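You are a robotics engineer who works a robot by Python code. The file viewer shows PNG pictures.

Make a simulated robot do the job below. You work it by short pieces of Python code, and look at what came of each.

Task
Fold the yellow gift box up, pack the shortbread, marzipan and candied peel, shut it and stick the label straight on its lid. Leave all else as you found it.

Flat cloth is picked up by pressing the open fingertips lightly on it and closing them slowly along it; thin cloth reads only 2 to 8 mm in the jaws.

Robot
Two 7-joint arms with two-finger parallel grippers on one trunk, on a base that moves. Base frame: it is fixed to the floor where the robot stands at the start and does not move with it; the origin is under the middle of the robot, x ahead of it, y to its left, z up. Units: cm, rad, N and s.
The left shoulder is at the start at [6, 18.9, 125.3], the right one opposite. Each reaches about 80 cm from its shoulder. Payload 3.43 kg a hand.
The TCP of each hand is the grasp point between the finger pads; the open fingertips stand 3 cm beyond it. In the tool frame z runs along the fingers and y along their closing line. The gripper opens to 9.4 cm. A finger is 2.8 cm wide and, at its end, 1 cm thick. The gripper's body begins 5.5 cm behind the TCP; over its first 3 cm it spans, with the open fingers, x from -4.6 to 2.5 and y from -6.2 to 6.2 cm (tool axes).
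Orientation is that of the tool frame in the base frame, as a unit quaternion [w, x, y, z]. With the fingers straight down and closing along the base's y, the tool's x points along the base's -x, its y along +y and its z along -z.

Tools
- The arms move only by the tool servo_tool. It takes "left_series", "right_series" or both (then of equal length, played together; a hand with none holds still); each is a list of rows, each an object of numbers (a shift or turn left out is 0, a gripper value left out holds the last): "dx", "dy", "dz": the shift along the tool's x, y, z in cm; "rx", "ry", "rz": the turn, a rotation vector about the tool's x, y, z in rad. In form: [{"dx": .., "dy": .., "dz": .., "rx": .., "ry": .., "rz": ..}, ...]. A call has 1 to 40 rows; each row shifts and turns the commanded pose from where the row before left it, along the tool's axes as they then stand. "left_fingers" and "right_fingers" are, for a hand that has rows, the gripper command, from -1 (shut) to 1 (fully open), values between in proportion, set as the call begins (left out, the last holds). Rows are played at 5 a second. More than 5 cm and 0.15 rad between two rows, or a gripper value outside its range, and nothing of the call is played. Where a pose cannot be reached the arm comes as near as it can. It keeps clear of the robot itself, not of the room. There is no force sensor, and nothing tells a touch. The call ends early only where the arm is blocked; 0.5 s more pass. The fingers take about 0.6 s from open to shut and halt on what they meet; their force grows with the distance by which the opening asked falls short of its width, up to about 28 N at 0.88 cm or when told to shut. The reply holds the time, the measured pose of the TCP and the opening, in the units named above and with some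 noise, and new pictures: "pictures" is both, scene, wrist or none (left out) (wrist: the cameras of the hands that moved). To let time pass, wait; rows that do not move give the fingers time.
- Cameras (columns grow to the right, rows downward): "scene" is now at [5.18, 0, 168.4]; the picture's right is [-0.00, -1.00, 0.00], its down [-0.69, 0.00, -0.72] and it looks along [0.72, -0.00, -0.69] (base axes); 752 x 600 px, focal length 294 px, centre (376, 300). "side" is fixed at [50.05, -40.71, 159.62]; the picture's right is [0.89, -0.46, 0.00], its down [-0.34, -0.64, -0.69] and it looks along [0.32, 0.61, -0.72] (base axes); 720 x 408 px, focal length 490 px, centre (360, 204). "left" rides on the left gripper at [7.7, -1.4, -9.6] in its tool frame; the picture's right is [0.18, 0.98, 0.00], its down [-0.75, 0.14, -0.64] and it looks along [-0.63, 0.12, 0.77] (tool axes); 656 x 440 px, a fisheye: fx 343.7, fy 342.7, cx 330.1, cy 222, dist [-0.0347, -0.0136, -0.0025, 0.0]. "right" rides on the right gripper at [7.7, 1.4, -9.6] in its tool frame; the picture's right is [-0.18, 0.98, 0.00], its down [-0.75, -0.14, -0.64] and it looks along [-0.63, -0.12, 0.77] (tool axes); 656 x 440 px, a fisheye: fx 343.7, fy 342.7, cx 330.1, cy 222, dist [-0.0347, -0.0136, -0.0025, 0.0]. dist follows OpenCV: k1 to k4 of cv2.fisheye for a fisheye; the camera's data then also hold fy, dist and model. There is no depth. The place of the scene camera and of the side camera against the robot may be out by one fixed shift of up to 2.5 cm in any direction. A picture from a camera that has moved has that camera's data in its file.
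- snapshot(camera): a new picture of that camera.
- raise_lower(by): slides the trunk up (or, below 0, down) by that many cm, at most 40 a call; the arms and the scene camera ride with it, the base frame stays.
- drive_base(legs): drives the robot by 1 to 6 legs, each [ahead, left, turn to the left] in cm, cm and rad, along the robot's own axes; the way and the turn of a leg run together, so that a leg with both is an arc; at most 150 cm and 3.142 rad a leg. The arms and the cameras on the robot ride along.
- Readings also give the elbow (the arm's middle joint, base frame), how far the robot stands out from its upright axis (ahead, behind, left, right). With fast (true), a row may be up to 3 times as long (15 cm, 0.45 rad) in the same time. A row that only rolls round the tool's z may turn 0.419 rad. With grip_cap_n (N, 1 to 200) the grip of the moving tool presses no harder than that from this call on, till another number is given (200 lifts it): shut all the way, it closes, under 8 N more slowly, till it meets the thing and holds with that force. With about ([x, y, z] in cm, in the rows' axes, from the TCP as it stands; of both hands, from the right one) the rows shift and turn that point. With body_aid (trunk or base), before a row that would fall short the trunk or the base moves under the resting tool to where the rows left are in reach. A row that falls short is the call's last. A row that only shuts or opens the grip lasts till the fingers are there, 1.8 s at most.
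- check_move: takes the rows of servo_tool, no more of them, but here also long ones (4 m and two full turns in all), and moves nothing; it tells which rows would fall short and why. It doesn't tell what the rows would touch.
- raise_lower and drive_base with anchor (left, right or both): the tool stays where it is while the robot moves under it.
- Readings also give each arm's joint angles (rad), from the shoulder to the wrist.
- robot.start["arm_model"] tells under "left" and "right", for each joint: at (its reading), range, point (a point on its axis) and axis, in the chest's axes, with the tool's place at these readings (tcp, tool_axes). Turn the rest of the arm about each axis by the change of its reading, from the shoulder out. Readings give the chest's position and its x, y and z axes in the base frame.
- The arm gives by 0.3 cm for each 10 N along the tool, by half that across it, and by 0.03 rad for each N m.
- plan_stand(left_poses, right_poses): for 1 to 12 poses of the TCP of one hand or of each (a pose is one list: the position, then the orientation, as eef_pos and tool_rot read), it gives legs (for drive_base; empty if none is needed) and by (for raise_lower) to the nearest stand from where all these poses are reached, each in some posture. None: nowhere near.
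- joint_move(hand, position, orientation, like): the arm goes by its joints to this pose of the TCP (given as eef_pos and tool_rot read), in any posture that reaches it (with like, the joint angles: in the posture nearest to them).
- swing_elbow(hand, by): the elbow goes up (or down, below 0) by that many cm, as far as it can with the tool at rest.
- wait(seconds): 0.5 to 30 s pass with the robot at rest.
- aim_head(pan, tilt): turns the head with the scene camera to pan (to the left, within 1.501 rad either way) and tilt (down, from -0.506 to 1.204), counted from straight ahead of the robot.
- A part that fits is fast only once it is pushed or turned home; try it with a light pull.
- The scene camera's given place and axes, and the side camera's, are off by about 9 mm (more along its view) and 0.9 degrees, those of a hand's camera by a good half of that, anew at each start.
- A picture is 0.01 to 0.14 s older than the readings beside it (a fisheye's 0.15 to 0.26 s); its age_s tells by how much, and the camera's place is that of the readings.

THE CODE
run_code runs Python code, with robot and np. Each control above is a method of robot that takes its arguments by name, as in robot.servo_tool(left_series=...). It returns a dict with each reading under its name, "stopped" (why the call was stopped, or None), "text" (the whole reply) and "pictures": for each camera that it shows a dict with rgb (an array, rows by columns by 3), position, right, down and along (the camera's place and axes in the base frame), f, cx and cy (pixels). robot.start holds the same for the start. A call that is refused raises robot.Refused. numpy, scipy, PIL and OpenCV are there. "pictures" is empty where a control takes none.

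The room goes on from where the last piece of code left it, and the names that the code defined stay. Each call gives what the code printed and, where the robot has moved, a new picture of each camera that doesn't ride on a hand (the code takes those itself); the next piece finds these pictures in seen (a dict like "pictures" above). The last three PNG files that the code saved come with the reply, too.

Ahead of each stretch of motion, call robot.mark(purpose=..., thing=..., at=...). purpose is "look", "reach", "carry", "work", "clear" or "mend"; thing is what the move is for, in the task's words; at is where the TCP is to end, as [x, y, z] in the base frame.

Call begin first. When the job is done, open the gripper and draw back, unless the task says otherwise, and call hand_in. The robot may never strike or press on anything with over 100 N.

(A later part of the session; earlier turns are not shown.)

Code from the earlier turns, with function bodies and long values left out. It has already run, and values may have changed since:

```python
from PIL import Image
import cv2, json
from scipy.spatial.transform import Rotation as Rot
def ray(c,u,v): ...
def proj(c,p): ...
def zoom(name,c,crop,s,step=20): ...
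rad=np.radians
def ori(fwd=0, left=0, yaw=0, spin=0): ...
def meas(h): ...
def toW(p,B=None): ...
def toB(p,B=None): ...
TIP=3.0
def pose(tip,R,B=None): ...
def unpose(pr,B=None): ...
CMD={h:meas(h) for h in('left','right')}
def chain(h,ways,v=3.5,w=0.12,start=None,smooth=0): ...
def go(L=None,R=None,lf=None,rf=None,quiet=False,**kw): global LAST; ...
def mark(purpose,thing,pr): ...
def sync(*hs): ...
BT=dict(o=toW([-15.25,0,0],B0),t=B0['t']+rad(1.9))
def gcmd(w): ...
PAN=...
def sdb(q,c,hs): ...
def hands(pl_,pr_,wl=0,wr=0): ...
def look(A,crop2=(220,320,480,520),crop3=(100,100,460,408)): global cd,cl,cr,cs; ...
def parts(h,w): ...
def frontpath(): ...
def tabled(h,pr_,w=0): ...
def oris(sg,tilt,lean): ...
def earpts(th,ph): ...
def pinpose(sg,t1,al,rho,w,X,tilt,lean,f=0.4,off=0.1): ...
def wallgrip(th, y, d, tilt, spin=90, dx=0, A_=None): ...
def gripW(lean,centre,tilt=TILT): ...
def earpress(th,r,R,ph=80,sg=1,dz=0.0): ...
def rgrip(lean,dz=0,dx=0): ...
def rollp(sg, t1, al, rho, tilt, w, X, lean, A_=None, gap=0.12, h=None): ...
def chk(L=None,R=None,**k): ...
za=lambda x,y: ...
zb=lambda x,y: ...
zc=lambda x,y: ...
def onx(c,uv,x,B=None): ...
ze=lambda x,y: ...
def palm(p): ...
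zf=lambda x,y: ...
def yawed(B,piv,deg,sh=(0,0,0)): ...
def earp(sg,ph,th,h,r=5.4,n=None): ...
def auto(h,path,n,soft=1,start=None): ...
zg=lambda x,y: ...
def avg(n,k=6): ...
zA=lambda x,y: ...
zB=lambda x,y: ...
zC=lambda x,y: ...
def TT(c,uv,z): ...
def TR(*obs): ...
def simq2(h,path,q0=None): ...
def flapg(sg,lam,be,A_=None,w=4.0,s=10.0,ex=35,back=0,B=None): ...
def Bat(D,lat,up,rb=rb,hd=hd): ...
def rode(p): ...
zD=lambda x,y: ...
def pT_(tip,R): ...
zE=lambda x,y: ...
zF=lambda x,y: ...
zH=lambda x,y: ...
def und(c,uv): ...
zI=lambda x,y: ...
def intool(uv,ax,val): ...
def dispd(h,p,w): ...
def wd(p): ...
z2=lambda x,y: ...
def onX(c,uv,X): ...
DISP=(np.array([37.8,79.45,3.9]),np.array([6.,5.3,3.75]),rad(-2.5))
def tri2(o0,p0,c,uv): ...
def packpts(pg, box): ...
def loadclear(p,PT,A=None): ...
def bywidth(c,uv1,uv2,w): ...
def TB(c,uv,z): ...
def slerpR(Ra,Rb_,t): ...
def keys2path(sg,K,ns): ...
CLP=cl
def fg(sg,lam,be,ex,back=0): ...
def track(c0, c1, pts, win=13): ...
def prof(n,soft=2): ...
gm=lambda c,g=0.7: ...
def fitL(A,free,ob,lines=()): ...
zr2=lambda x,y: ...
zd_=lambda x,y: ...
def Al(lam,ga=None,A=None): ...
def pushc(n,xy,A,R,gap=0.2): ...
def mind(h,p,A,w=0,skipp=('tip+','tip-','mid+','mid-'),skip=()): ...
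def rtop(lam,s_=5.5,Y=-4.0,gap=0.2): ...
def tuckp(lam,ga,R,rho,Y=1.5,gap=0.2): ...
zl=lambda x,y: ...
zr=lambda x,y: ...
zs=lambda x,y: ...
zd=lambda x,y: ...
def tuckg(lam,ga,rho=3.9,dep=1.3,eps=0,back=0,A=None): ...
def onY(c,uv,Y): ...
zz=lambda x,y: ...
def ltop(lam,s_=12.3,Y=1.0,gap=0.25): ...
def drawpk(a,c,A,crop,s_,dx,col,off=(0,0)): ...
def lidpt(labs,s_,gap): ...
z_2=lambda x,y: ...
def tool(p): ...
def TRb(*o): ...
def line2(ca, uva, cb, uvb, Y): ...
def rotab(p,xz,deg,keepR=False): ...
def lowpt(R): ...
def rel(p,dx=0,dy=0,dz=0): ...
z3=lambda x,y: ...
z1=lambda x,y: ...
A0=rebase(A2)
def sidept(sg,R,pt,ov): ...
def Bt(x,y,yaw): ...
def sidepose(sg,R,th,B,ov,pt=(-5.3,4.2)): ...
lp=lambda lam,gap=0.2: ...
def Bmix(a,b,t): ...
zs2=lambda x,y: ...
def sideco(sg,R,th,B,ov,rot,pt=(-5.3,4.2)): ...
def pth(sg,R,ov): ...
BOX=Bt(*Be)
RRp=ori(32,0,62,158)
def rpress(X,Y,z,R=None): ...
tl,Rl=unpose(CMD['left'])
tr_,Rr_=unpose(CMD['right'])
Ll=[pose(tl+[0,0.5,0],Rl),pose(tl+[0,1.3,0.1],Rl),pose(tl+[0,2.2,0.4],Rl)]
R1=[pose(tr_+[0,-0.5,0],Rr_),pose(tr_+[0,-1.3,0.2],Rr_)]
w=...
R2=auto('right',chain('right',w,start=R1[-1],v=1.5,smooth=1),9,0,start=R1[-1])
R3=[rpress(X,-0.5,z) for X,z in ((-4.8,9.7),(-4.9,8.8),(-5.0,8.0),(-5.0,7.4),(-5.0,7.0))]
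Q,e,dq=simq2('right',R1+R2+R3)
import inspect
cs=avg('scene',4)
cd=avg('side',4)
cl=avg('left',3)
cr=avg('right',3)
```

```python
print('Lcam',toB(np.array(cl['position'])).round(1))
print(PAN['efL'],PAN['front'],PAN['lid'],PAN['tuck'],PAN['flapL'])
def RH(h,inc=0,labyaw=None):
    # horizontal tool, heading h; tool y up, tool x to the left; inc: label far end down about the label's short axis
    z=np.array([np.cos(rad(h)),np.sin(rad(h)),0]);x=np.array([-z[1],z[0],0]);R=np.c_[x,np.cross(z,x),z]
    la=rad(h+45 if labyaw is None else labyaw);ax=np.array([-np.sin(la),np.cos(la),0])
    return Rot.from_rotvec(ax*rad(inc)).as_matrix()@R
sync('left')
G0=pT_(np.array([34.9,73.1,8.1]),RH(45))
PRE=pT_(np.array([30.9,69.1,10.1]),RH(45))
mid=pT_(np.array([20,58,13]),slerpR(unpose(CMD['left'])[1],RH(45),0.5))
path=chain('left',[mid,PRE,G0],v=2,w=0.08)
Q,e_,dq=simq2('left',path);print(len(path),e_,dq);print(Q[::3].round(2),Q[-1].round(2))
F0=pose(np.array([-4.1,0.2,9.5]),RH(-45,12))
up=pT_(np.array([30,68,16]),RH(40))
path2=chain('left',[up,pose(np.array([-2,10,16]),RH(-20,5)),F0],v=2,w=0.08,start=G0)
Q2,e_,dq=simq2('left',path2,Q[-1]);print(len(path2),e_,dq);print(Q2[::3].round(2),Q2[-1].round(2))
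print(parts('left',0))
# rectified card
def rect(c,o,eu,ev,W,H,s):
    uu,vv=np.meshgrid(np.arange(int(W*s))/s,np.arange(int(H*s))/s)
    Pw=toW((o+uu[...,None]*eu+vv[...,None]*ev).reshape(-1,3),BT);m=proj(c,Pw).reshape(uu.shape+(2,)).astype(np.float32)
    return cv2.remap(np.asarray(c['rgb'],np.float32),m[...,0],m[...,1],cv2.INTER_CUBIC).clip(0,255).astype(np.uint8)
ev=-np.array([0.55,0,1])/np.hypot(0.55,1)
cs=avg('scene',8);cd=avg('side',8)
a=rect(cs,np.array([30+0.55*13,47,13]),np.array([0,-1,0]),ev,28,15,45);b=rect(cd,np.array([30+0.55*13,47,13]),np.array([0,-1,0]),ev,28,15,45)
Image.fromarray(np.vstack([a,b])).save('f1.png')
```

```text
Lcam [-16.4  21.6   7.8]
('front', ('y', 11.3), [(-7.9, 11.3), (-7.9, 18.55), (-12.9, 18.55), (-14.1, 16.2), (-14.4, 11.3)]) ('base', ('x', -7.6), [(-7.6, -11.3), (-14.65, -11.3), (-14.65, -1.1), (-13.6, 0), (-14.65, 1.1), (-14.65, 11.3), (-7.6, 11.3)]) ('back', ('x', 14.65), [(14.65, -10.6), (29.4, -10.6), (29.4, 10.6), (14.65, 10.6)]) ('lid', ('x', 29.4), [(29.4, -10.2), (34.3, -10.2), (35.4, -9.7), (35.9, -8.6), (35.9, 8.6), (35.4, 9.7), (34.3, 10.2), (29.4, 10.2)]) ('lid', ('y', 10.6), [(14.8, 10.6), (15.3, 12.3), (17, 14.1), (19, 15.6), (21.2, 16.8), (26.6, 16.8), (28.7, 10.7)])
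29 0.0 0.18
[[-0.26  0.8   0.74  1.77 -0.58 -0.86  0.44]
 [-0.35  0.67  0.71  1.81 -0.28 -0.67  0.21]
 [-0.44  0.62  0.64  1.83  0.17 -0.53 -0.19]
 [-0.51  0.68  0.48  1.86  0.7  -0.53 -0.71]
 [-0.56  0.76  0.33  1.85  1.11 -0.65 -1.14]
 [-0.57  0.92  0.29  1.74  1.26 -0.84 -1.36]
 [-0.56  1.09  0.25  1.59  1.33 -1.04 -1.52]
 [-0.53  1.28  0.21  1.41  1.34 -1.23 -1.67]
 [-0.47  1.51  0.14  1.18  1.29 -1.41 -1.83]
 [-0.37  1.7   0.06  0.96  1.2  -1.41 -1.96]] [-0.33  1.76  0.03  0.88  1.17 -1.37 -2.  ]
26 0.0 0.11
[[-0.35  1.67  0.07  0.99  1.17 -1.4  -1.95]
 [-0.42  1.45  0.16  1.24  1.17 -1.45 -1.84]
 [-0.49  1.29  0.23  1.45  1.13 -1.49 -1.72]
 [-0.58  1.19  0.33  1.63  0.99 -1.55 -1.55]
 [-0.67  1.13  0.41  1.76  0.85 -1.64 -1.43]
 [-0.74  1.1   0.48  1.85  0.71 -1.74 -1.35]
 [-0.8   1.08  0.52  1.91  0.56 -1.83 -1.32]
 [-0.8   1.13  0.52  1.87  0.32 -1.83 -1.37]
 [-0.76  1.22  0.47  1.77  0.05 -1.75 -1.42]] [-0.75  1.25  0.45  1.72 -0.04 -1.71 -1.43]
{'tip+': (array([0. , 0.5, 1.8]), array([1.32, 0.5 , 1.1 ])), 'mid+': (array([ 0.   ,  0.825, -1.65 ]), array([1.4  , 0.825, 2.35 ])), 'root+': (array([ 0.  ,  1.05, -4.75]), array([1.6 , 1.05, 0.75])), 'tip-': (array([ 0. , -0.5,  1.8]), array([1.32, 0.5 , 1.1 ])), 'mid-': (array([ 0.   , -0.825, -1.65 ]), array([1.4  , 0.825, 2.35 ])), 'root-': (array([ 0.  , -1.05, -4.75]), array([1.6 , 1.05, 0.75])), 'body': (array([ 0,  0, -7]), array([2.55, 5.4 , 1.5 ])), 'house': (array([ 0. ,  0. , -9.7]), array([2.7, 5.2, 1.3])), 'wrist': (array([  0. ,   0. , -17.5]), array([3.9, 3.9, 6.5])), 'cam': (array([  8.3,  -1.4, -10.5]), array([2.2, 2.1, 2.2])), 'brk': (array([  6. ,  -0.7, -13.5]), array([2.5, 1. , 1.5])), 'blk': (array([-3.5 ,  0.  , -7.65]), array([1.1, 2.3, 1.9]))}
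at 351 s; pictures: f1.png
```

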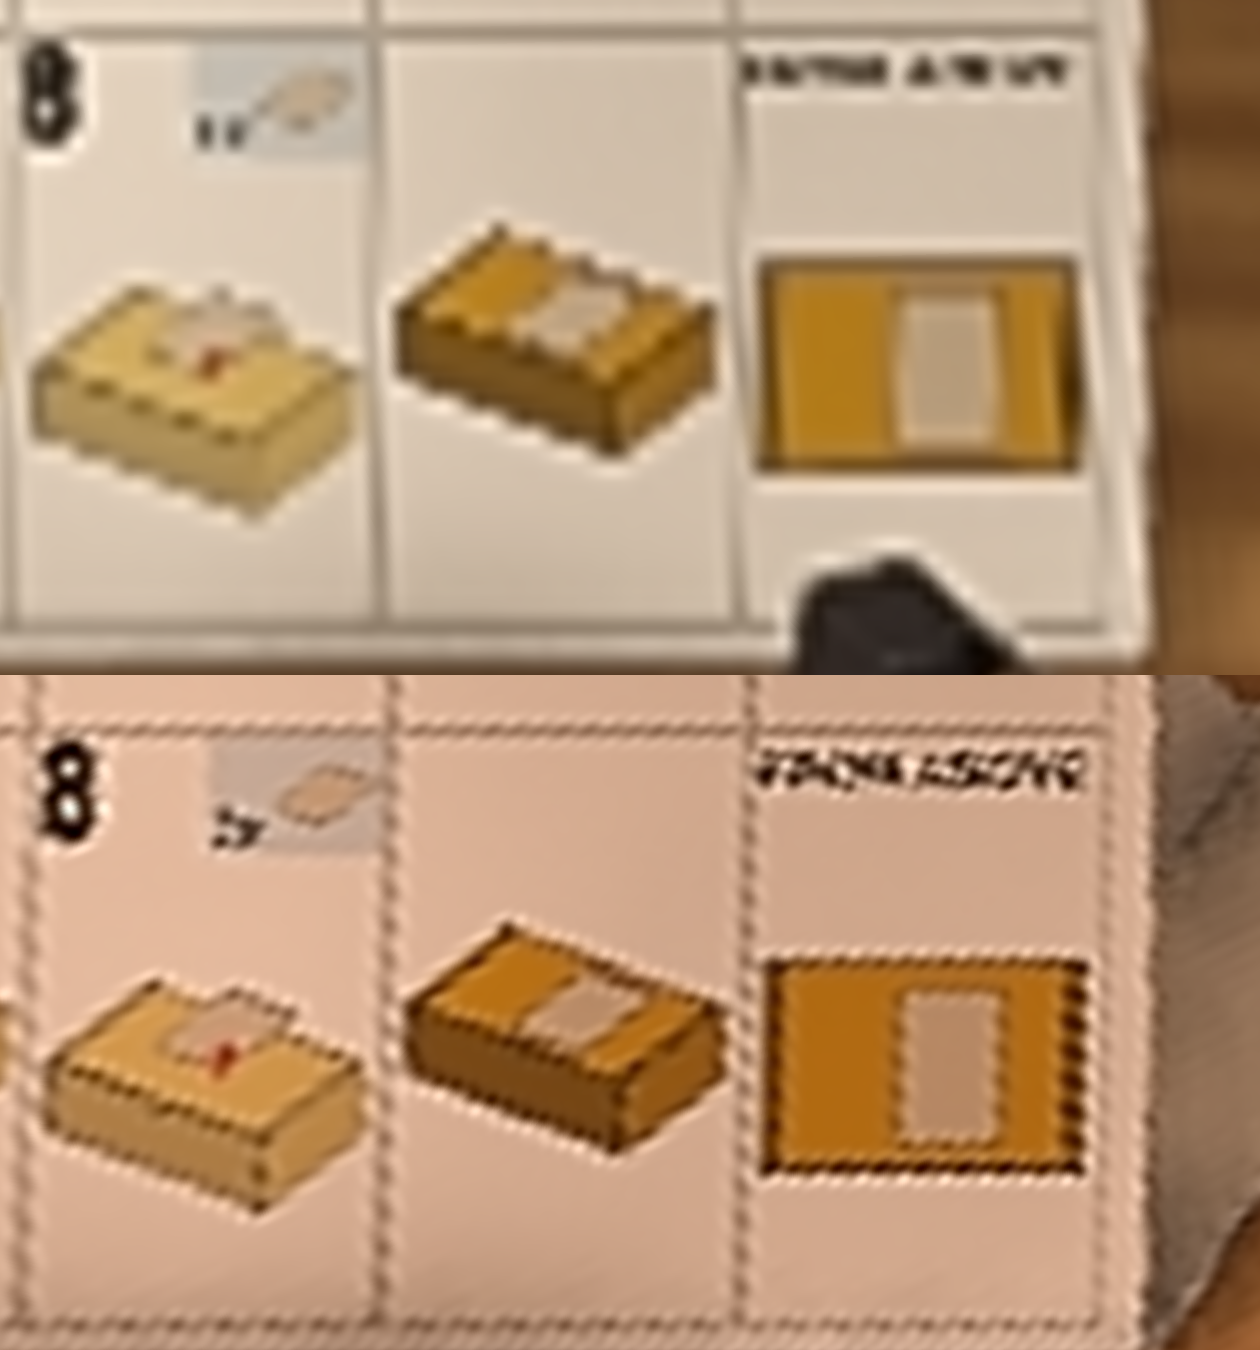

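```python
GRID=np.array([[a,b,c] for a in np.linspace(-1,1,5) for b in np.linspace(-1,1,7) for c in np.linspace(-1,1,7)])
def cardd(h,p,w):
    out={}
    n_=np.array([-1,0,0.55])/np.hypot(1,0.55);u_=np.array([0.55,0,1])/np.hypot(1,0.55)
    for k,(c,hs) in parts(h,w).items():
        q=toB((c+GRID*hs)@p[1].T+p[0],BT)-np.array([30,42.4,0])
        loc=np.c_[q@n_+0.3,q[:,1],q@u_-14.8];out[k]=round(float(sdb(loc,np.zeros(3),np.array([0.3,20.9,14.9])).min()),1)
    k=min(out,key=out.get);return out[k],k
def boxd(h,p,w,skip=()):
    out={}
    for k,(c,hs) in parts(h,w).items():
        if k in skip: continue
        q=toB((c+GRID*hs)@p[1].T+p[0]);out[k]=round(float(sdb(q,np.array([-0.25,0,3.45]),np.array([8.25,11.9,3.75])).min()),2)
    wr=toB(p[0]-20.5*p[1][:,2]);out['J6']=round(float(sdb(wr[None],np.array([-0.25,0,3.45]),np.array([8.25,11.9,3.75]))[0]-6.5),2)
    k=min(out,key=out.get);return out[k],k
def RHp(h,pitch):
    R=RH(h);return Rot.from_rotvec(R[:,0]*rad(pitch)).as_matrix()@R
print(RHp(38,10)[:,2])
HG=43
LOOK=pT_(np.array([29.5,69.0,12.5]),RHp(38,10))
R0=unpose(CMD['left'])[1]
w1=pT_(np.array([11.5,55.5,8]),slerpR(R0,RHp(38,10),0.2))
w2=pT_(np.array([21,63,12.5]),slerpR(R0,RHp(38,10),0.65))
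Lp=auto('left',chain('left',[w1,w2,LOOK],v=1.5,w=0.06,smooth=3),14,2)
Q,e_,dq=simq2('left',Lp);print(len(Lp),e_,dq,Q[-1].round(2))
for p in Lp[::2]+[Lp[-1]]: print(unpose(p,BT)[0].round(1),boxd('left',p,3.5),cardd('left',p,3.5),dispd('left',p,3.5)[0],tabled('left',p,3.5))
G0=pT_(np.array([34.9,73.1,8.1]),RH(HG));PRE=pT_(np.array([32.2,70.5,8.4]),RH(HG))
for p in (PRE,G0): print(boxd('left',p,3),cardd('left',p,3),dispd('left',p,3),tabled('left',p,3))
for inc in (10,13,16,20):
    F0=pose(np.array([-5.7+1.6+9.8*(1-np.cos(rad(inc))),0.2,7.1+9.8*np.sin(rad(inc))]),RH(HG-90,inc,0));print(inc,boxd('left',F0,0),boxd('left',F0,1.2),tabled('left',F0,0))
RW=rpress(2.5,-10,11.5)
Rp=auto('right',chain('right',[rpress(-4.5,-1.5,9.5),RW],v=1,smooth=2),8,2)
Q,e_,dq=simq2('right',Rp);print(len(Rp),e_,dq,Q[-1].round(2),cardd('right',RW,0),boxd('right',RW,0),hands(F0,RW),cardd('right',rpress(4.7,-2,7.1),0),hands(F0,rpress(4.7,-2,7.1)))
print(chk(L=Lp,R=Rp))
```

```text
[ 0.7760391   0.60630819 -0.17364818]
15 0.0 0.26 [-0.43  1.25  0.29  1.4   1.14 -1.31 -1.76]
[ 9.1 51.9  3.6] (0.58, 'tip-') (18.8, 'tip+') ('body', 25.3) ('tip+', 2.06)
[10.8 54.4  6.7] (2.89, 'tip-') (18.3, 'tip+') ('body', 24.6) ('tip+', 5.72)
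[13.5 57.1  9. ] (5.69, 'tip-') (17.4, 'tip+') ('tip+', 22.3) ('tip-', 8.21)
[16.7 59.6 10.4] (8.2, 'tip-') (15.8, 'tip+') ('tip+', 19.1) ('tip-', 9.04)
[19.8 62.  11.9] (9.97, 'body') (14.2, 'tip+') ('tip+', 16.1) ('tip-', 9.98)
[23.2 64.6 12.5] (9.64, 'body') (11.2, 'tip-') ('tip+', 13.2) ('tip-', 10.18)
[26.8 67.1 12.5] (7.86, 'J6') (7.8, 'tip-') ('tip-', 9.6) ('tip-', 9.99)
[29.5 69.  12.5] (4.56, 'J6') (6.5, 'tip-') ('tip-', 6.2) ('body', 8.83)
[29.5 69.  12.5] (4.56, 'J6') (6.5, 'tip-') ('tip-', 6.2) ('body', 8.83)
(-0.8, 'J6') (3.4, 'body') [('tip-', 3.0), ('tip+', 3.8), ('mid-', 4.9)] ('body', 3.17)
(1.72, 'J6') (1.4, 'blk') [('tip-', 0.3), ('mid-', 1.8), ('tip+', 2.0)] ('body', 2.87)
10 (-0.05, 'body') (-0.52, 'mid-') ('body', 4.34)
13 (-0.01, 'body') (-0.01, 'body') ('body', 5.1)
16 (0.22, 'body') (0.22, 'body') ('body', 5.86)
20 (0.55, 'body') (0.55, 'body') ('body', 6.89)
8 0.0 0.1 [ 0.42  0.69  0.5   1.52 -2.12 -0.67 -2.03] (15.7, 'tip+') (4.3, 'tip+') (10.0, 'tip+', 'tip-') (11.7, 'tip+') (4.0, 'tip+', 'body')
every row is in reach
every row is in reach
at 351 s; pictures: scene, side
```

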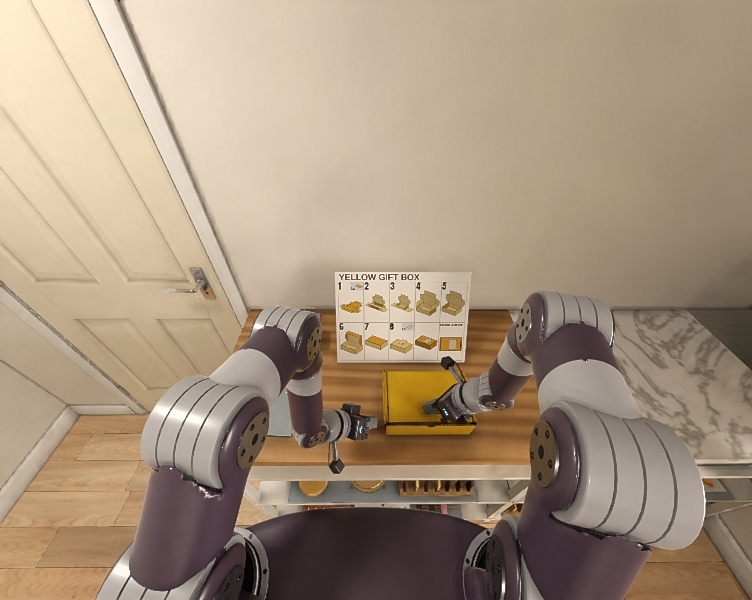

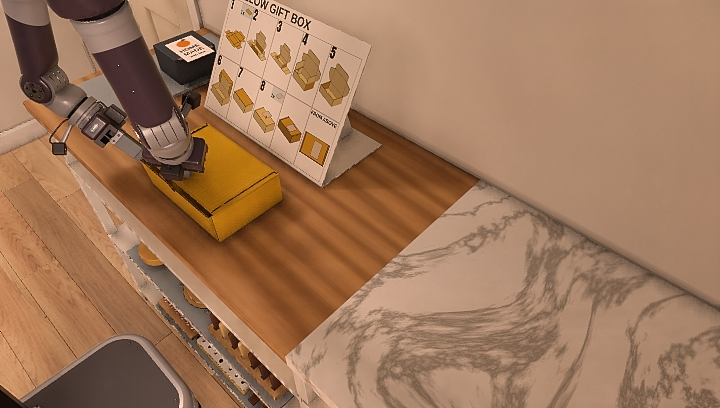

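```python
Lp=auto('left',chain('left',[w1,w2,LOOK],v=1.5,w=0.06,smooth=3),16,2)
mark('reach','label',LOOK)
go(Lp,Rp,lf=gcmd(3.2))
cl=avg('left',4);cr=avg('right',3);CL1=cl
zoom('f1.png',cl,(0,0,656,440),2,40)
zoom('f2.png',cr,(0,0,656,440),2,40)
```

```text
left tip [14.96 31.74 12.36] err [-0.04 -0.26 -0.14] rot [ 0.2 -0.1  0.1] open 3.17 q [-0.44  1.22  0.35  1.37  1.16 -1.31 -1.76]
right tip [ 3.01 -8.8  12.19] err [ 0.    0.1  -0.06] rot [-0.5  0.2 -0. ] open 0.0 q [ 0.42  0.68  0.5   1.55 -2.11 -0.65 -2.04]
at 355 s; pictures: scene, side, f1.png, f2.png
```

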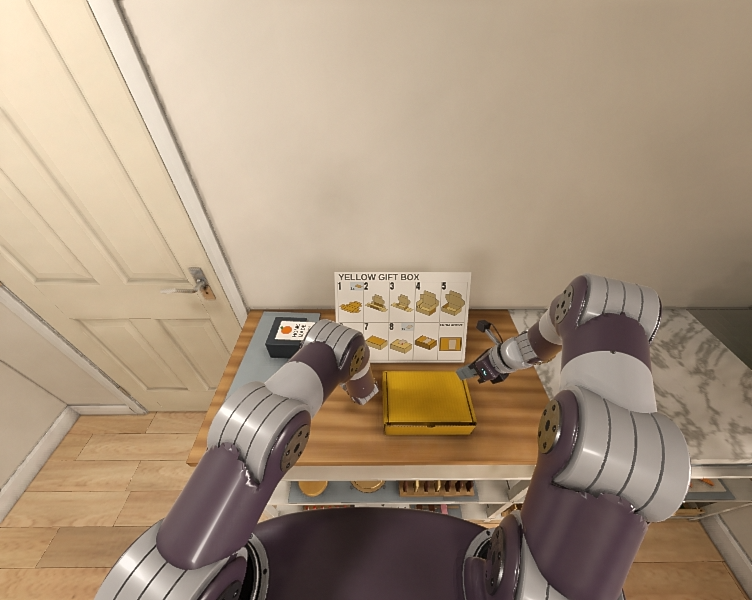

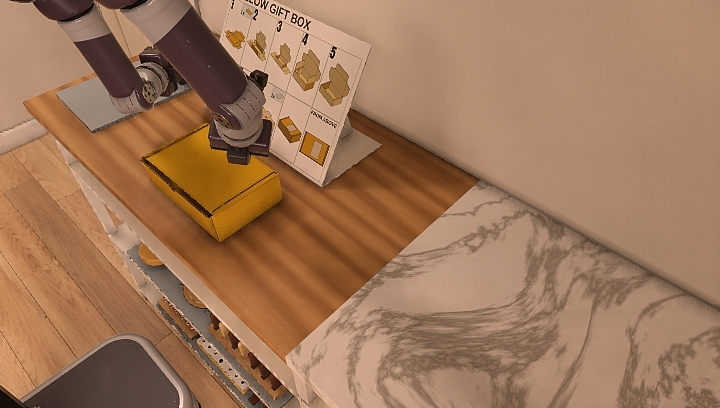

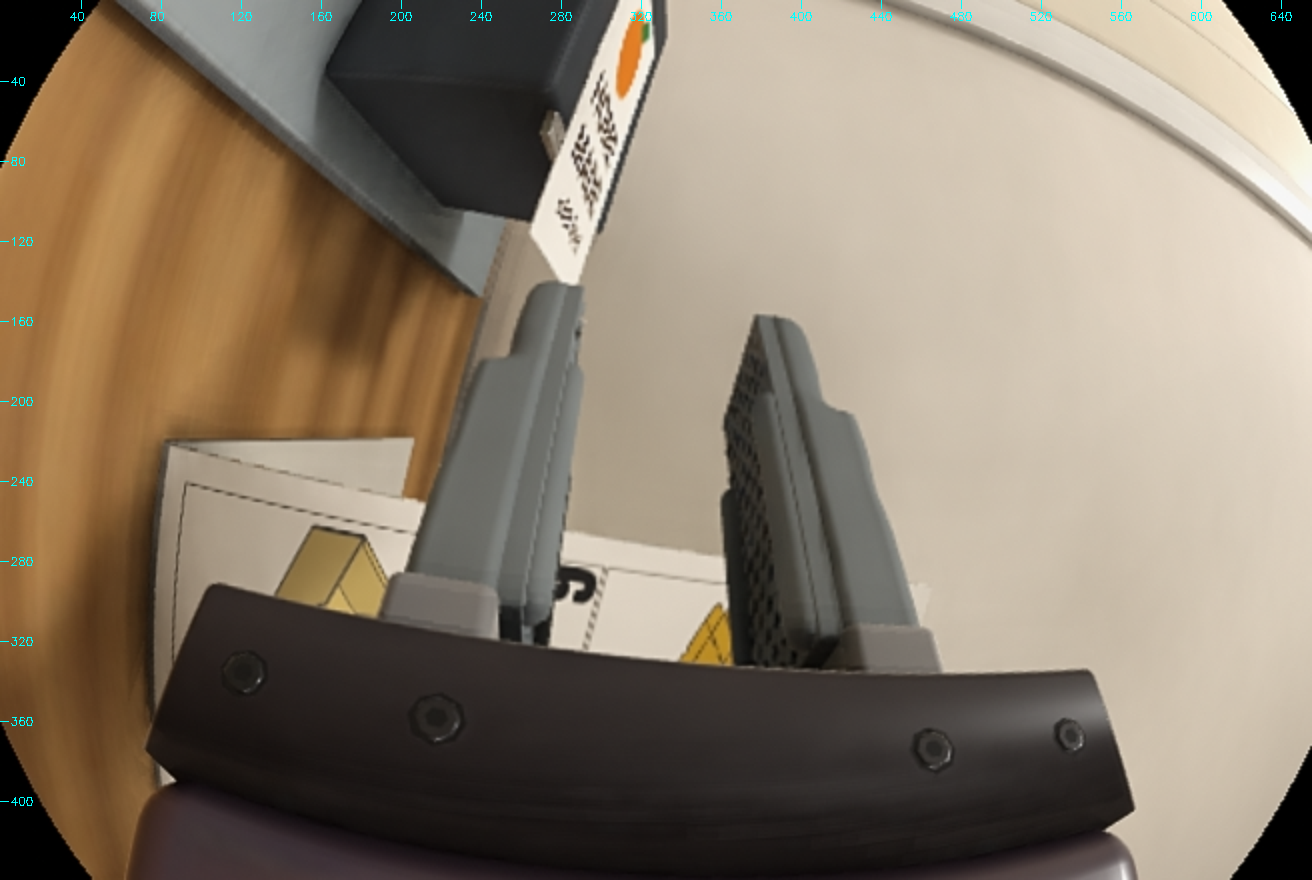

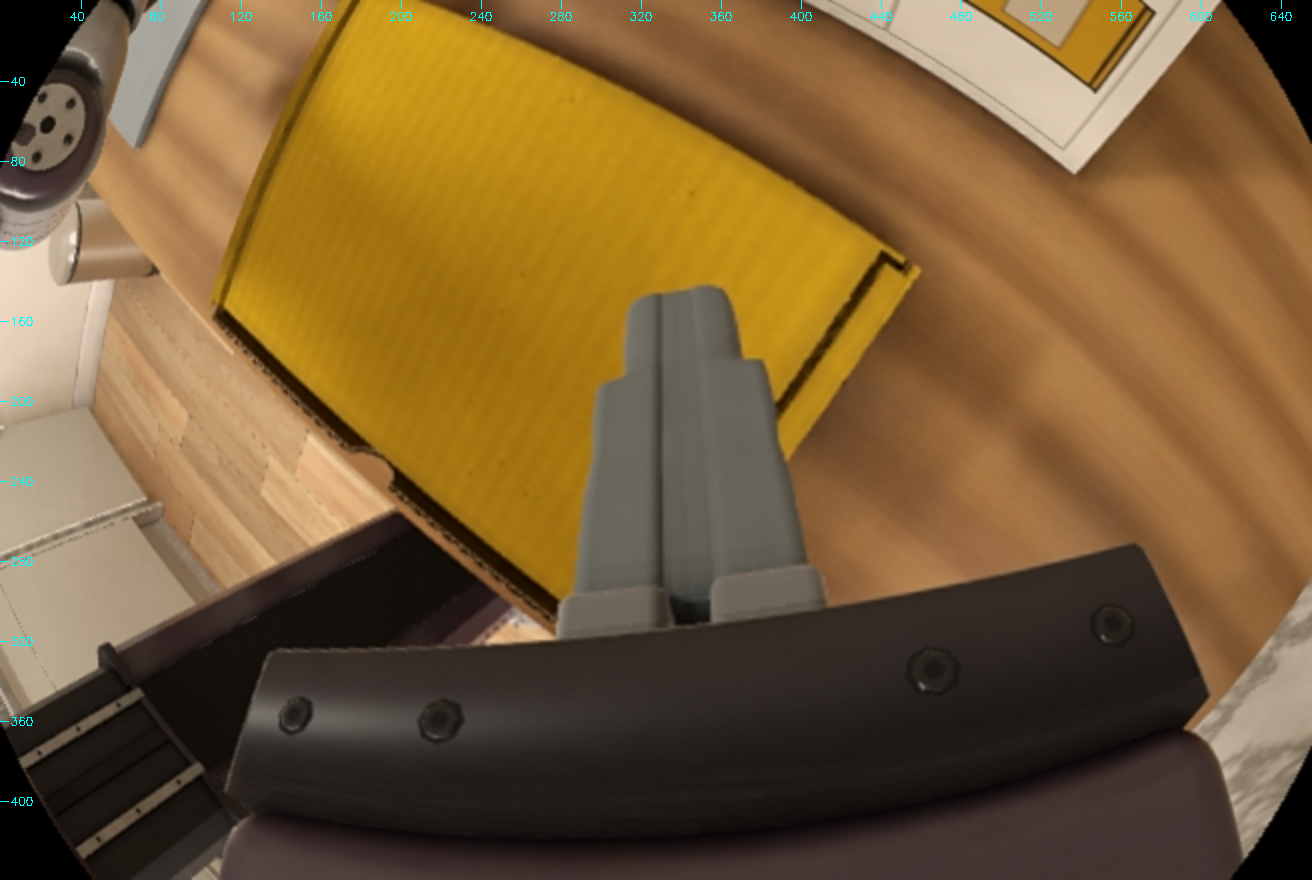

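```python
CD0=cd
zoom('f1.png',gm(CL1,0.55),(150,0,350,160),6,10)
zoom('f2.png',gm(CLP,0.6),(0,0,656,440),2,40)
cs=avg('scene',6);zoom('f3.png',gm(cs,0.7),(255,300,345,370),12,10)
print(toB(np.array(CL1['position']),BT).round(1),toB(np.array(CLP['position']),BT).round(1))
for z in (7.5,8.1,8.6): print(z,TT(CL1,(264.5,115),z),TT(CD0,(187.5,61.5),z),TT(CD0,(214.5,51),z))
print(TR((CL1,(264.5,115)),(CD0,(187.5,61.5))))
```

```text
[15.8 67.2 13.1] [23.7 84.7 24.4]
7.5 [34.9 72.   7.5] [33.  71.5  7.5] [40.5 70.8  7.5]
8.1 [32.9 71.5  8.1] [32.5 70.5  8.1] [40.  69.9  8.1]
8.6 [31.2 71.   8.6] [32.1 69.7  8.6] [39.5 69.   8.6]
(array([32.88, 71.36,  7.87]), 0.25)
at 355 s; pictures: f1.png, f2.png, f3.png
```

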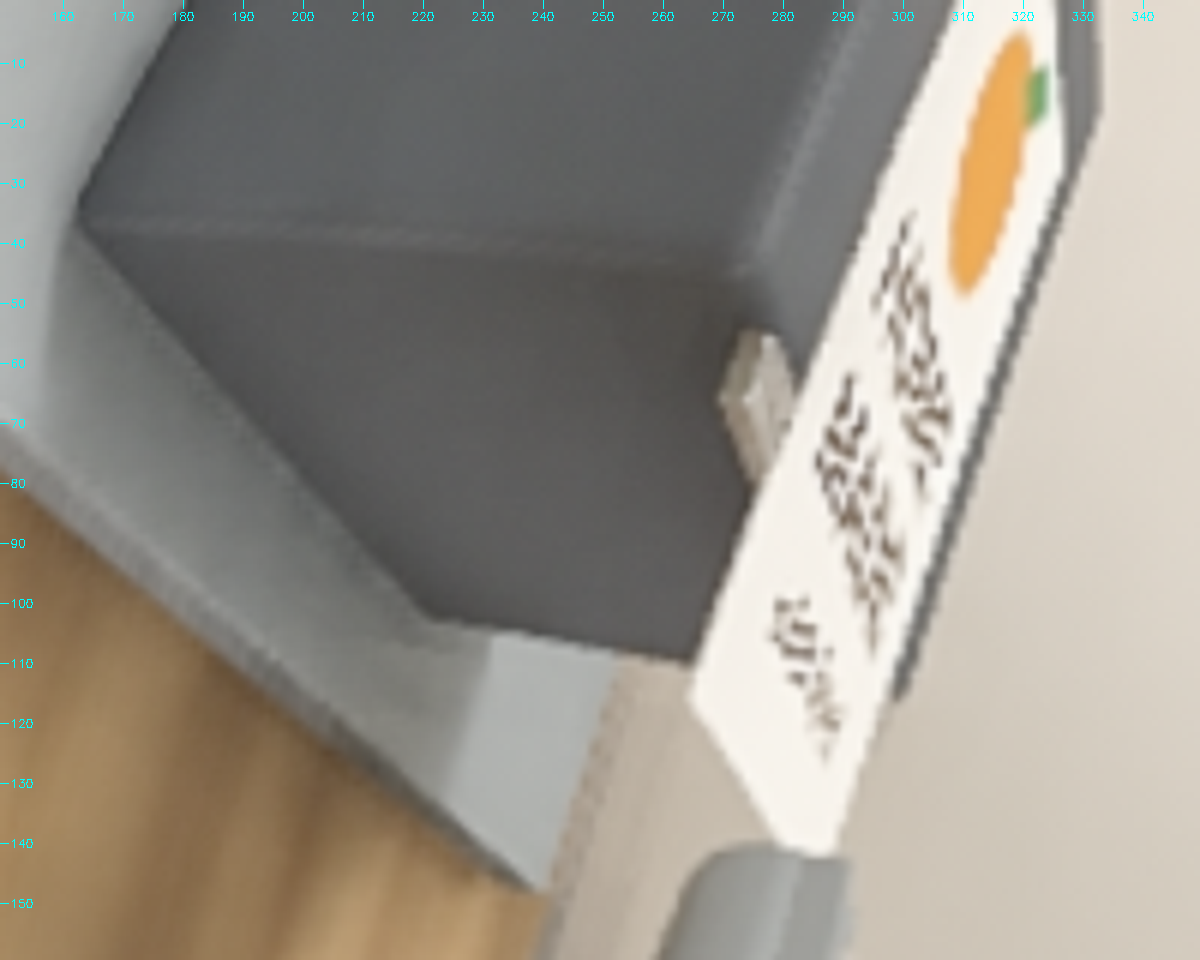

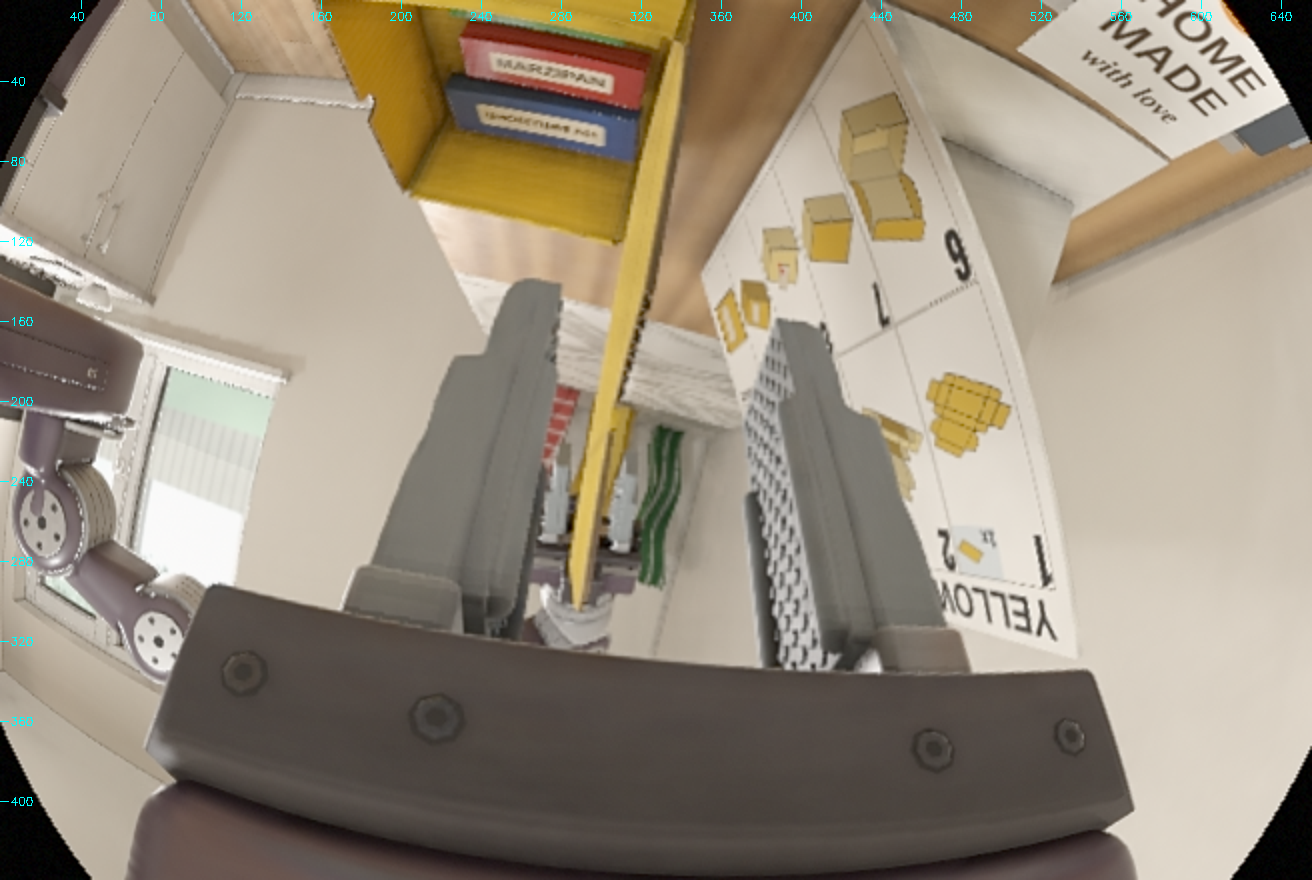

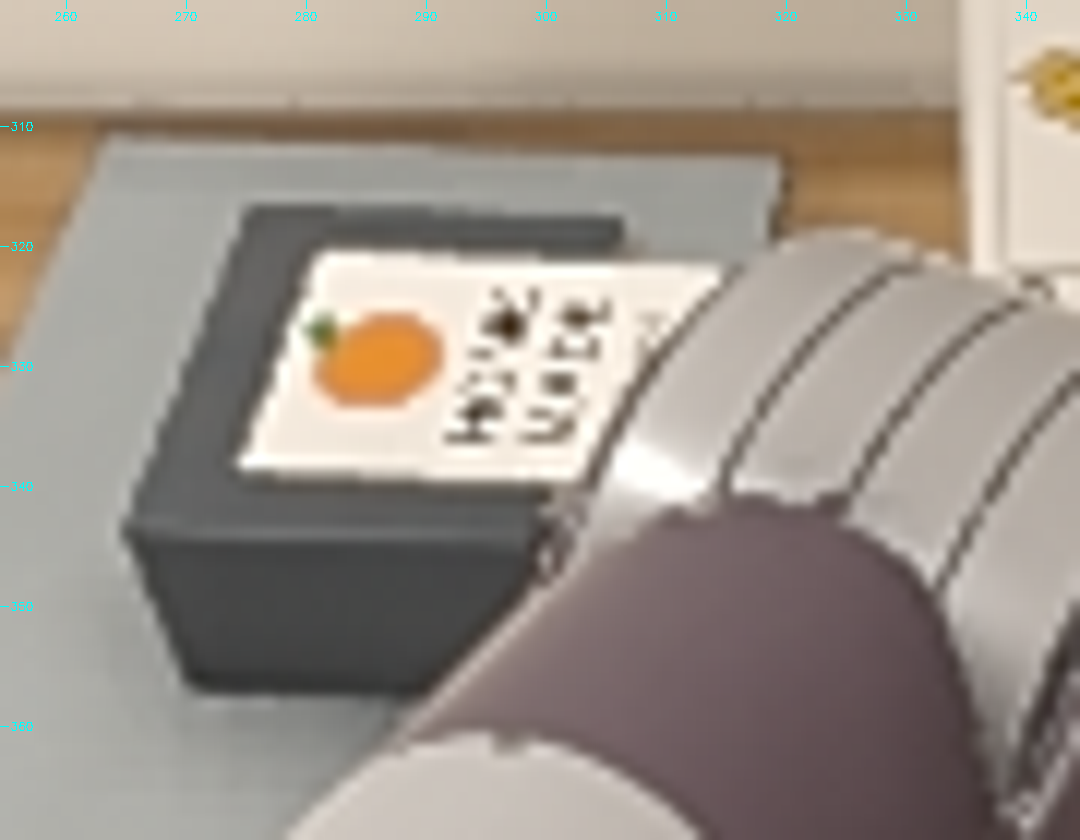

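```python
zoom('f1.png',gm(CLP,0.6),(490,0,656,110),8,10)
print('corner',TR((CL1,(264.5,115.5)),(CLP,(508.3,24))))
for z in (7.9,8.1):
    print(z,'near',TT(CL1,(264.5,115.5),z),TT(CLP,(508.3,24),z),'far',TT(CLP,(585,80),z),'topfar',TT(CL1,(326.5,28),z),'edge',TT(CL1,(308,0),z),TT(CL1,(282,67),z),TT(CL1,(288.5,141),z),TT(CL1,(279.5,139.5),z))
    print('scene',[TT(cs,uv,z) for uv in [(274,338.3),(280.6,320.2),(316,321.3),(302,339.6)]])
print('disp bottom',TT(CL1,(162.5,36),0.3),TT(CL1,(221,102.5),0.3),'top',TT(CL1,(274,44),7.6),TT(CL1,(300,116),7.6))
def onXT(c,uv,X):
    o,d=ray(c,*uv);o2=toB(o,BT);d2=toB(o+d,BT)-o2;return (o2+d2*(X-o2[0])/d2[0]).round(2)
for X in (31.5,32,32.5): print(X,[onXT(CL1,uv,X) for uv in [(269.5,66),(273,54.5),(278.5,55.5),(275,65.5),(274,44)]])
print('card corner',TT(CL1,(83,220),-0.3),TR((CL1,(83,220)),(CLP,(433,0))))
print('card top',TR((CL1,(464,292)),(CLP,(539,328))))
```

```text
corner (array([32.69, 71.34,  8.23]), 0.07)
7.9 near [33.6 71.6  7.9] [32.9 71.   7.9] far [40.8 70.4  7.9] topfar [43.9 84.   7.9] edge [34.5 80.4  7.9] [34.  74.9  7.9] [42.  72.   7.9] [38.8 71.4  7.9]
scene [array([33.8, 83.3,  7.9]), array([41.6, 83. ,  7.9]), array([41.1, 70.9,  7.9]), array([33.3, 74.3,  7.9])]
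8.1 near [32.9 71.4  8.1] [32.8 71.1  8.1] far [40.6 70.6  8.1] topfar [42.8 83.3  8.1] edge [33.8 79.9  8.1] [33.3 74.6  8.1] [41.  71.9  8.1] [37.9 71.3  8.1]
scene [array([33.6, 83.2,  8.1]), array([41.4, 82.9,  8.1]), array([41. , 70.9,  8.1]), array([33.1, 74.2,  8.1])]
disp bottom [32.  75.3  0.3] [44.3 74.8  0.3] top [32.1 75.4  7.6] [45.6 75.2  7.6]
31.5 [array([31.5 , 73.74,  7.98]), array([31.5 , 74.43,  7.95]), array([31.5 , 74.42,  8.25]), array([31.5 , 73.82,  8.25]), array([31.5 , 75.06,  7.81])]
32 [array([32.  , 73.95,  7.81]), array([32.  , 74.66,  7.79]), array([32.  , 74.65,  8.1 ]), array([32.  , 74.03,  8.09]), array([32.  , 75.32,  7.64])]
32.5 [array([32.5 , 74.16,  7.65]), array([32.5 , 74.89,  7.62]), array([32.5 , 74.88,  7.94]), array([32.5 , 74.24,  7.94]), array([32.5 , 75.57,  7.47])]
card corner [30.4 63.7 -0.3] (array([29.72, 63.77,  0.58]), 0.26)
card top (array([44.87, 63.27, 26.04]), 0.18)
at 355 s; pictures: f1.png
```

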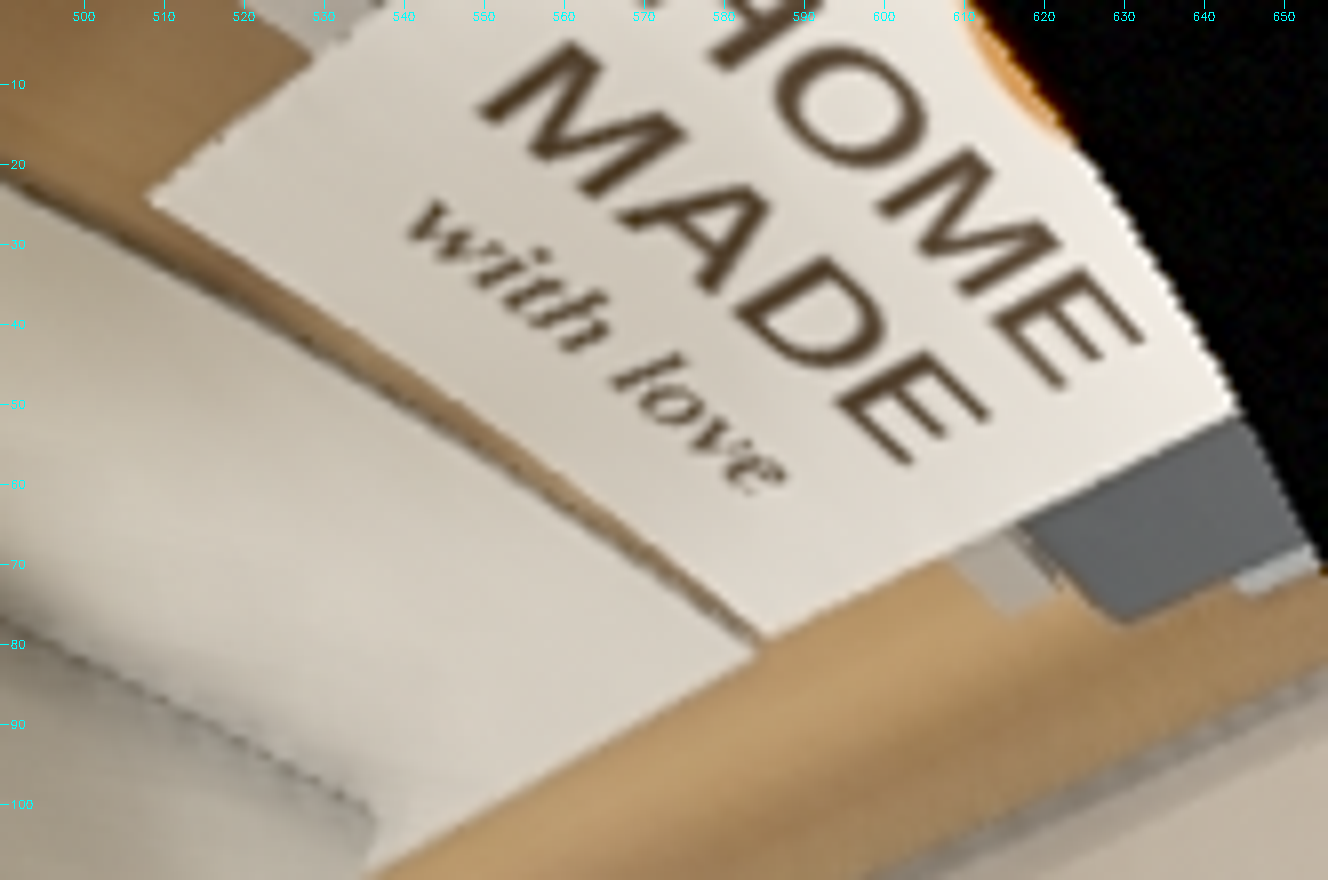

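```python
DISP=(np.array([38.0,80.4,3.95]),np.array([6.1,5.3,3.7]),rad(-2.8))
HG=43.5
G0=pT_(np.array([34.55,72.6,8.3]),RH(HG));PRE=pT_(np.array([31.3,71.4,8.7]),RHp(38.5,2))
Lp=auto('left',chain('left',[PRE,G0],v=0.7,w=0.03,smooth=2),9,2)
for p in Lp: print(unpose(p,BT)[0].round(1),boxd('left',p,3.2),cardd('left',p,3.2),dispd('left',p,3.2)[0],tabled('left',p,3.2))
print(simq2('left',Lp)[1:],chk(L=Lp))
mark('reach','label',G0)
go(Lp)
cl=avg('left',4);CL2=cl
zoom('f1.png',gm(cl,0.65),(200,0,460,260),4.5,20)
print(unpose(meas('left'),BT)[0].round(2),toB(np.array(cl['position']),BT).round(2))
```

```text
[29.6 69.2 12.2] (4.19, 'J6') (6.5, 'tip-') ('tip-', 6.7) ('body', 8.44)
[29.9 69.5 11.6] (3.51, 'J6') (6.4, 'tip-') ('tip-', 6.1) ('body', 7.68)
[30.3 70.1 10.8] (2.65, 'J6') (6.1, 'mid-') ('tip-', 5.2) ('body', 6.53)
[30.7 70.6  9.9] (2.04, 'wrist') (5.9, 'mid-') ('tip-', 4.4) ('body', 5.39)
[31.2 71.2  9.1] (1.73, 'J6') (5.6, 'body') ('tip-', 3.6) ('body', 4.3)
[32.  71.7  8.6] (1.55, 'J6') (4.4, 'body') ('tip-', 2.9) ('body', 3.64)
[33.  72.   8.5] (1.35, 'J6') (3.3, 'body') ('tip-', 2.4) ('body', 3.4)
[34.  72.4  8.4] (1.18, 'J6') (2.3, 'blk') ('tip-', 2.0) ('body', 3.18)
[34.6 72.6  8.3] (1.1, 'J6') (1.7, 'blk') ('tip-', 1.8) ('body', 3.07)
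every row is in reach
(np.float64(0.0), np.float64(0.08)) every row is in reach
left tip [20.05 35.39  8.25] err [-0.   -0.21 -0.05] rot [ 0.3 -0.2 -0.3] open 3.17 q [-0.34  1.67  0.17  0.88  1.14 -1.39 -1.96]
right tip [ 3.02 -8.78 12.2 ] err [ 0.01  0.11 -0.06] rot [-0.5  0.2 -0. ] open 0.0 q [ 0.42  0.68  0.5   1.55 -2.11 -0.65 -2.04]
[34.55 72.39  8.25] [21.13 69.67  6.97]
at 357 s; pictures: scene, side, f1.png
```

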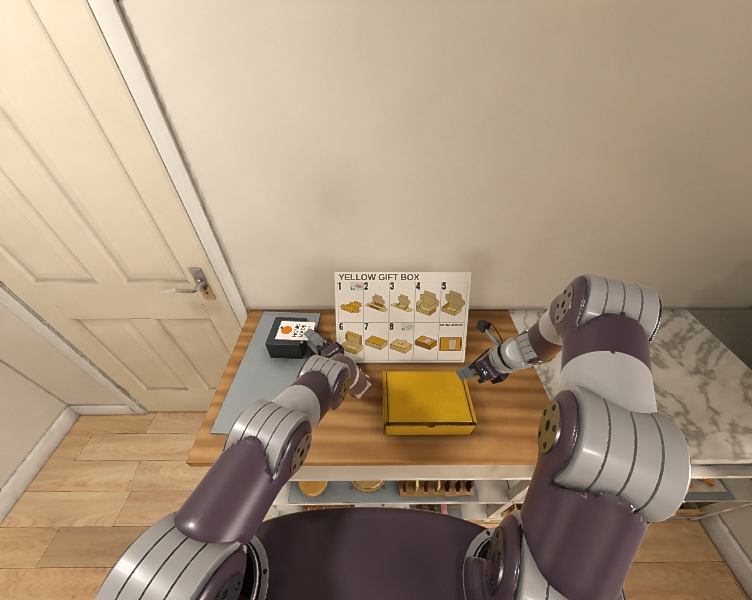

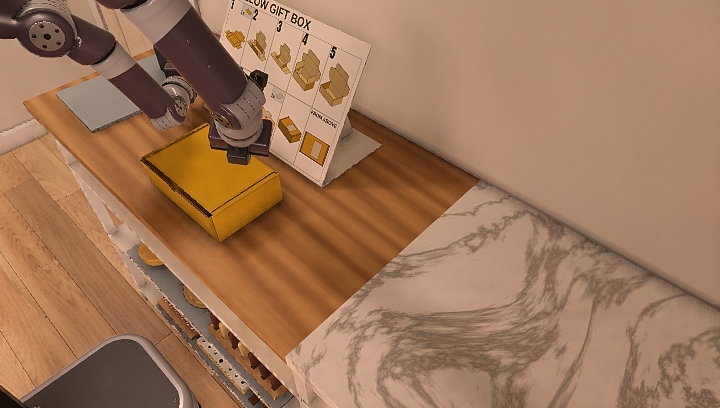

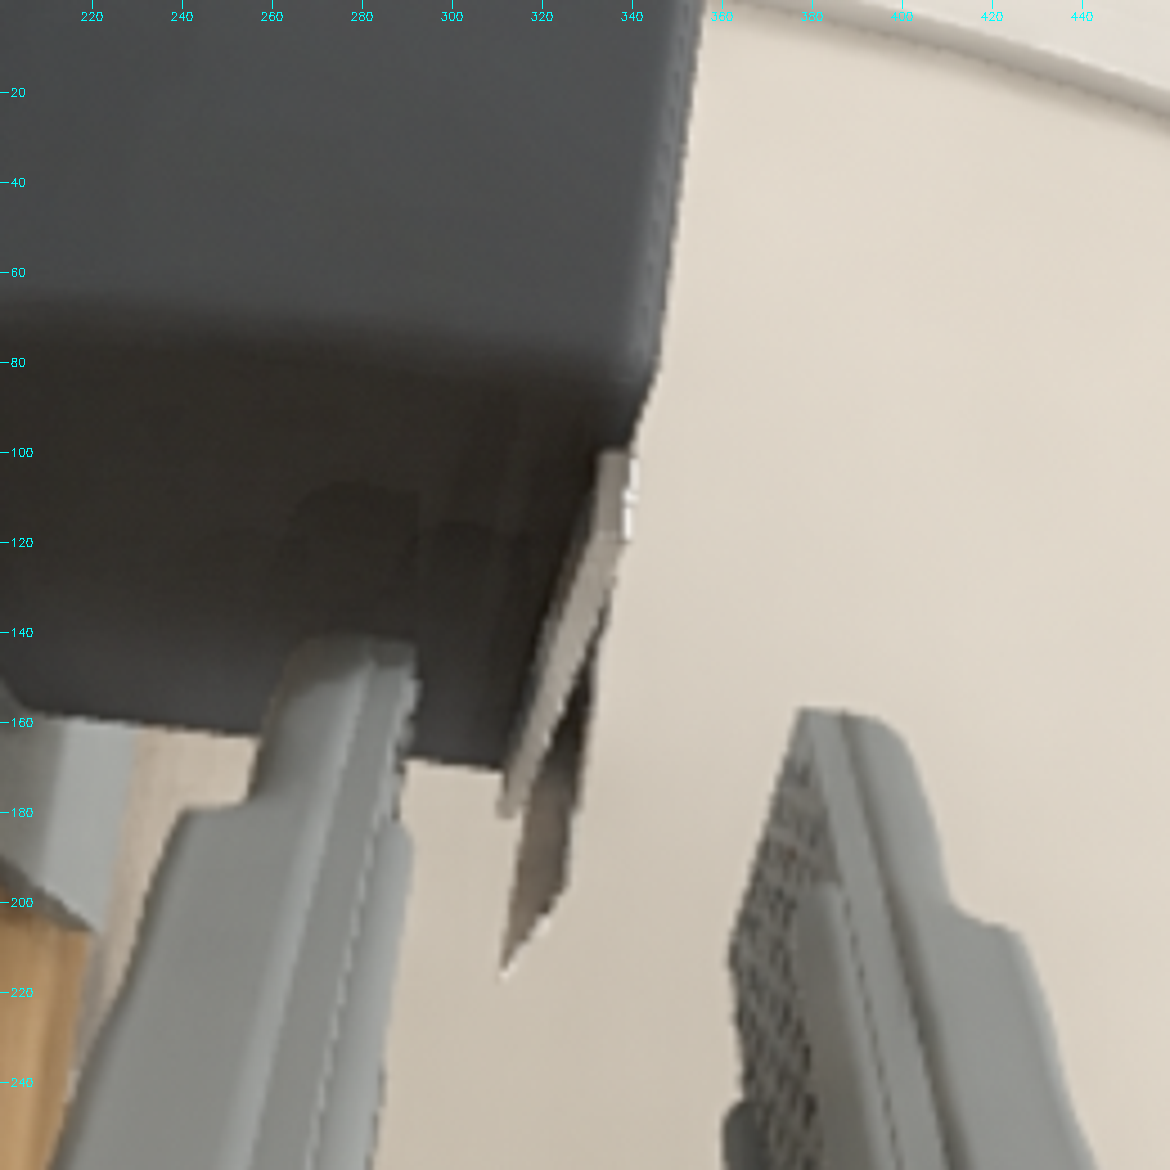

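```python
print('near',TR((CL1,(264.5,115.5)),(CL2,(325.5,196.5))),TR((CL1,(264.5,115.5)),(CL2,(325.5,196.5)),(CLP,(508,24.2))))
print('far',TR((CLP,(585,80)),(CL2,(310.5,217))))
print('plate',TR((CL1,(269.5,66)),(CL2,(331,117))),TR((CL1,(275,65.5)),(CL2,(338,119))))
m=meas('left')
for y in (-1.6,1.6):
    print([proj(CL2,m[0]+m[1]@np.array([x,y,z])).round(0) for x,z in ((1.32,3),(-1.32,3),(1.32,2.9),(-1.32,2.9))])
pn=toW(TR((CL1,(264.5,115.5)),(CL2,(325.5,196.5)))[0],BT);print('corner in tool',((pn-m[0])@m[1]).round(2))
cs=avg('scene',6);zoom('f2.png',gm(cs,0.7),(260,300,400,420),8,10)
cr=avg('right',3);zoom('f3.png',gm(cr,0.7),(0,0,260,200),4,20)
```

```text
near (array([32.89, 71.35,  8.09]), 0.08) (array([32.73, 71.28,  8.14]), 0.11)
far (array([40.37, 70.88,  8.18]), 0.18)
plate (array([31.98, 73.9 ,  7.82]), 0.04) (array([32.06, 73.96,  8.08]), 0.09)
[array([293., 140.]), array([286., 196.]), array([293., 141.]), array([286., 197.])]
[array([376., 153.]), array([361., 206.]), array([376., 154.]), array([361., 208.])]
corner in tool [ 0.38 -0.15  1.08]
at 357 s; pictures: f2.png, f3.png
```

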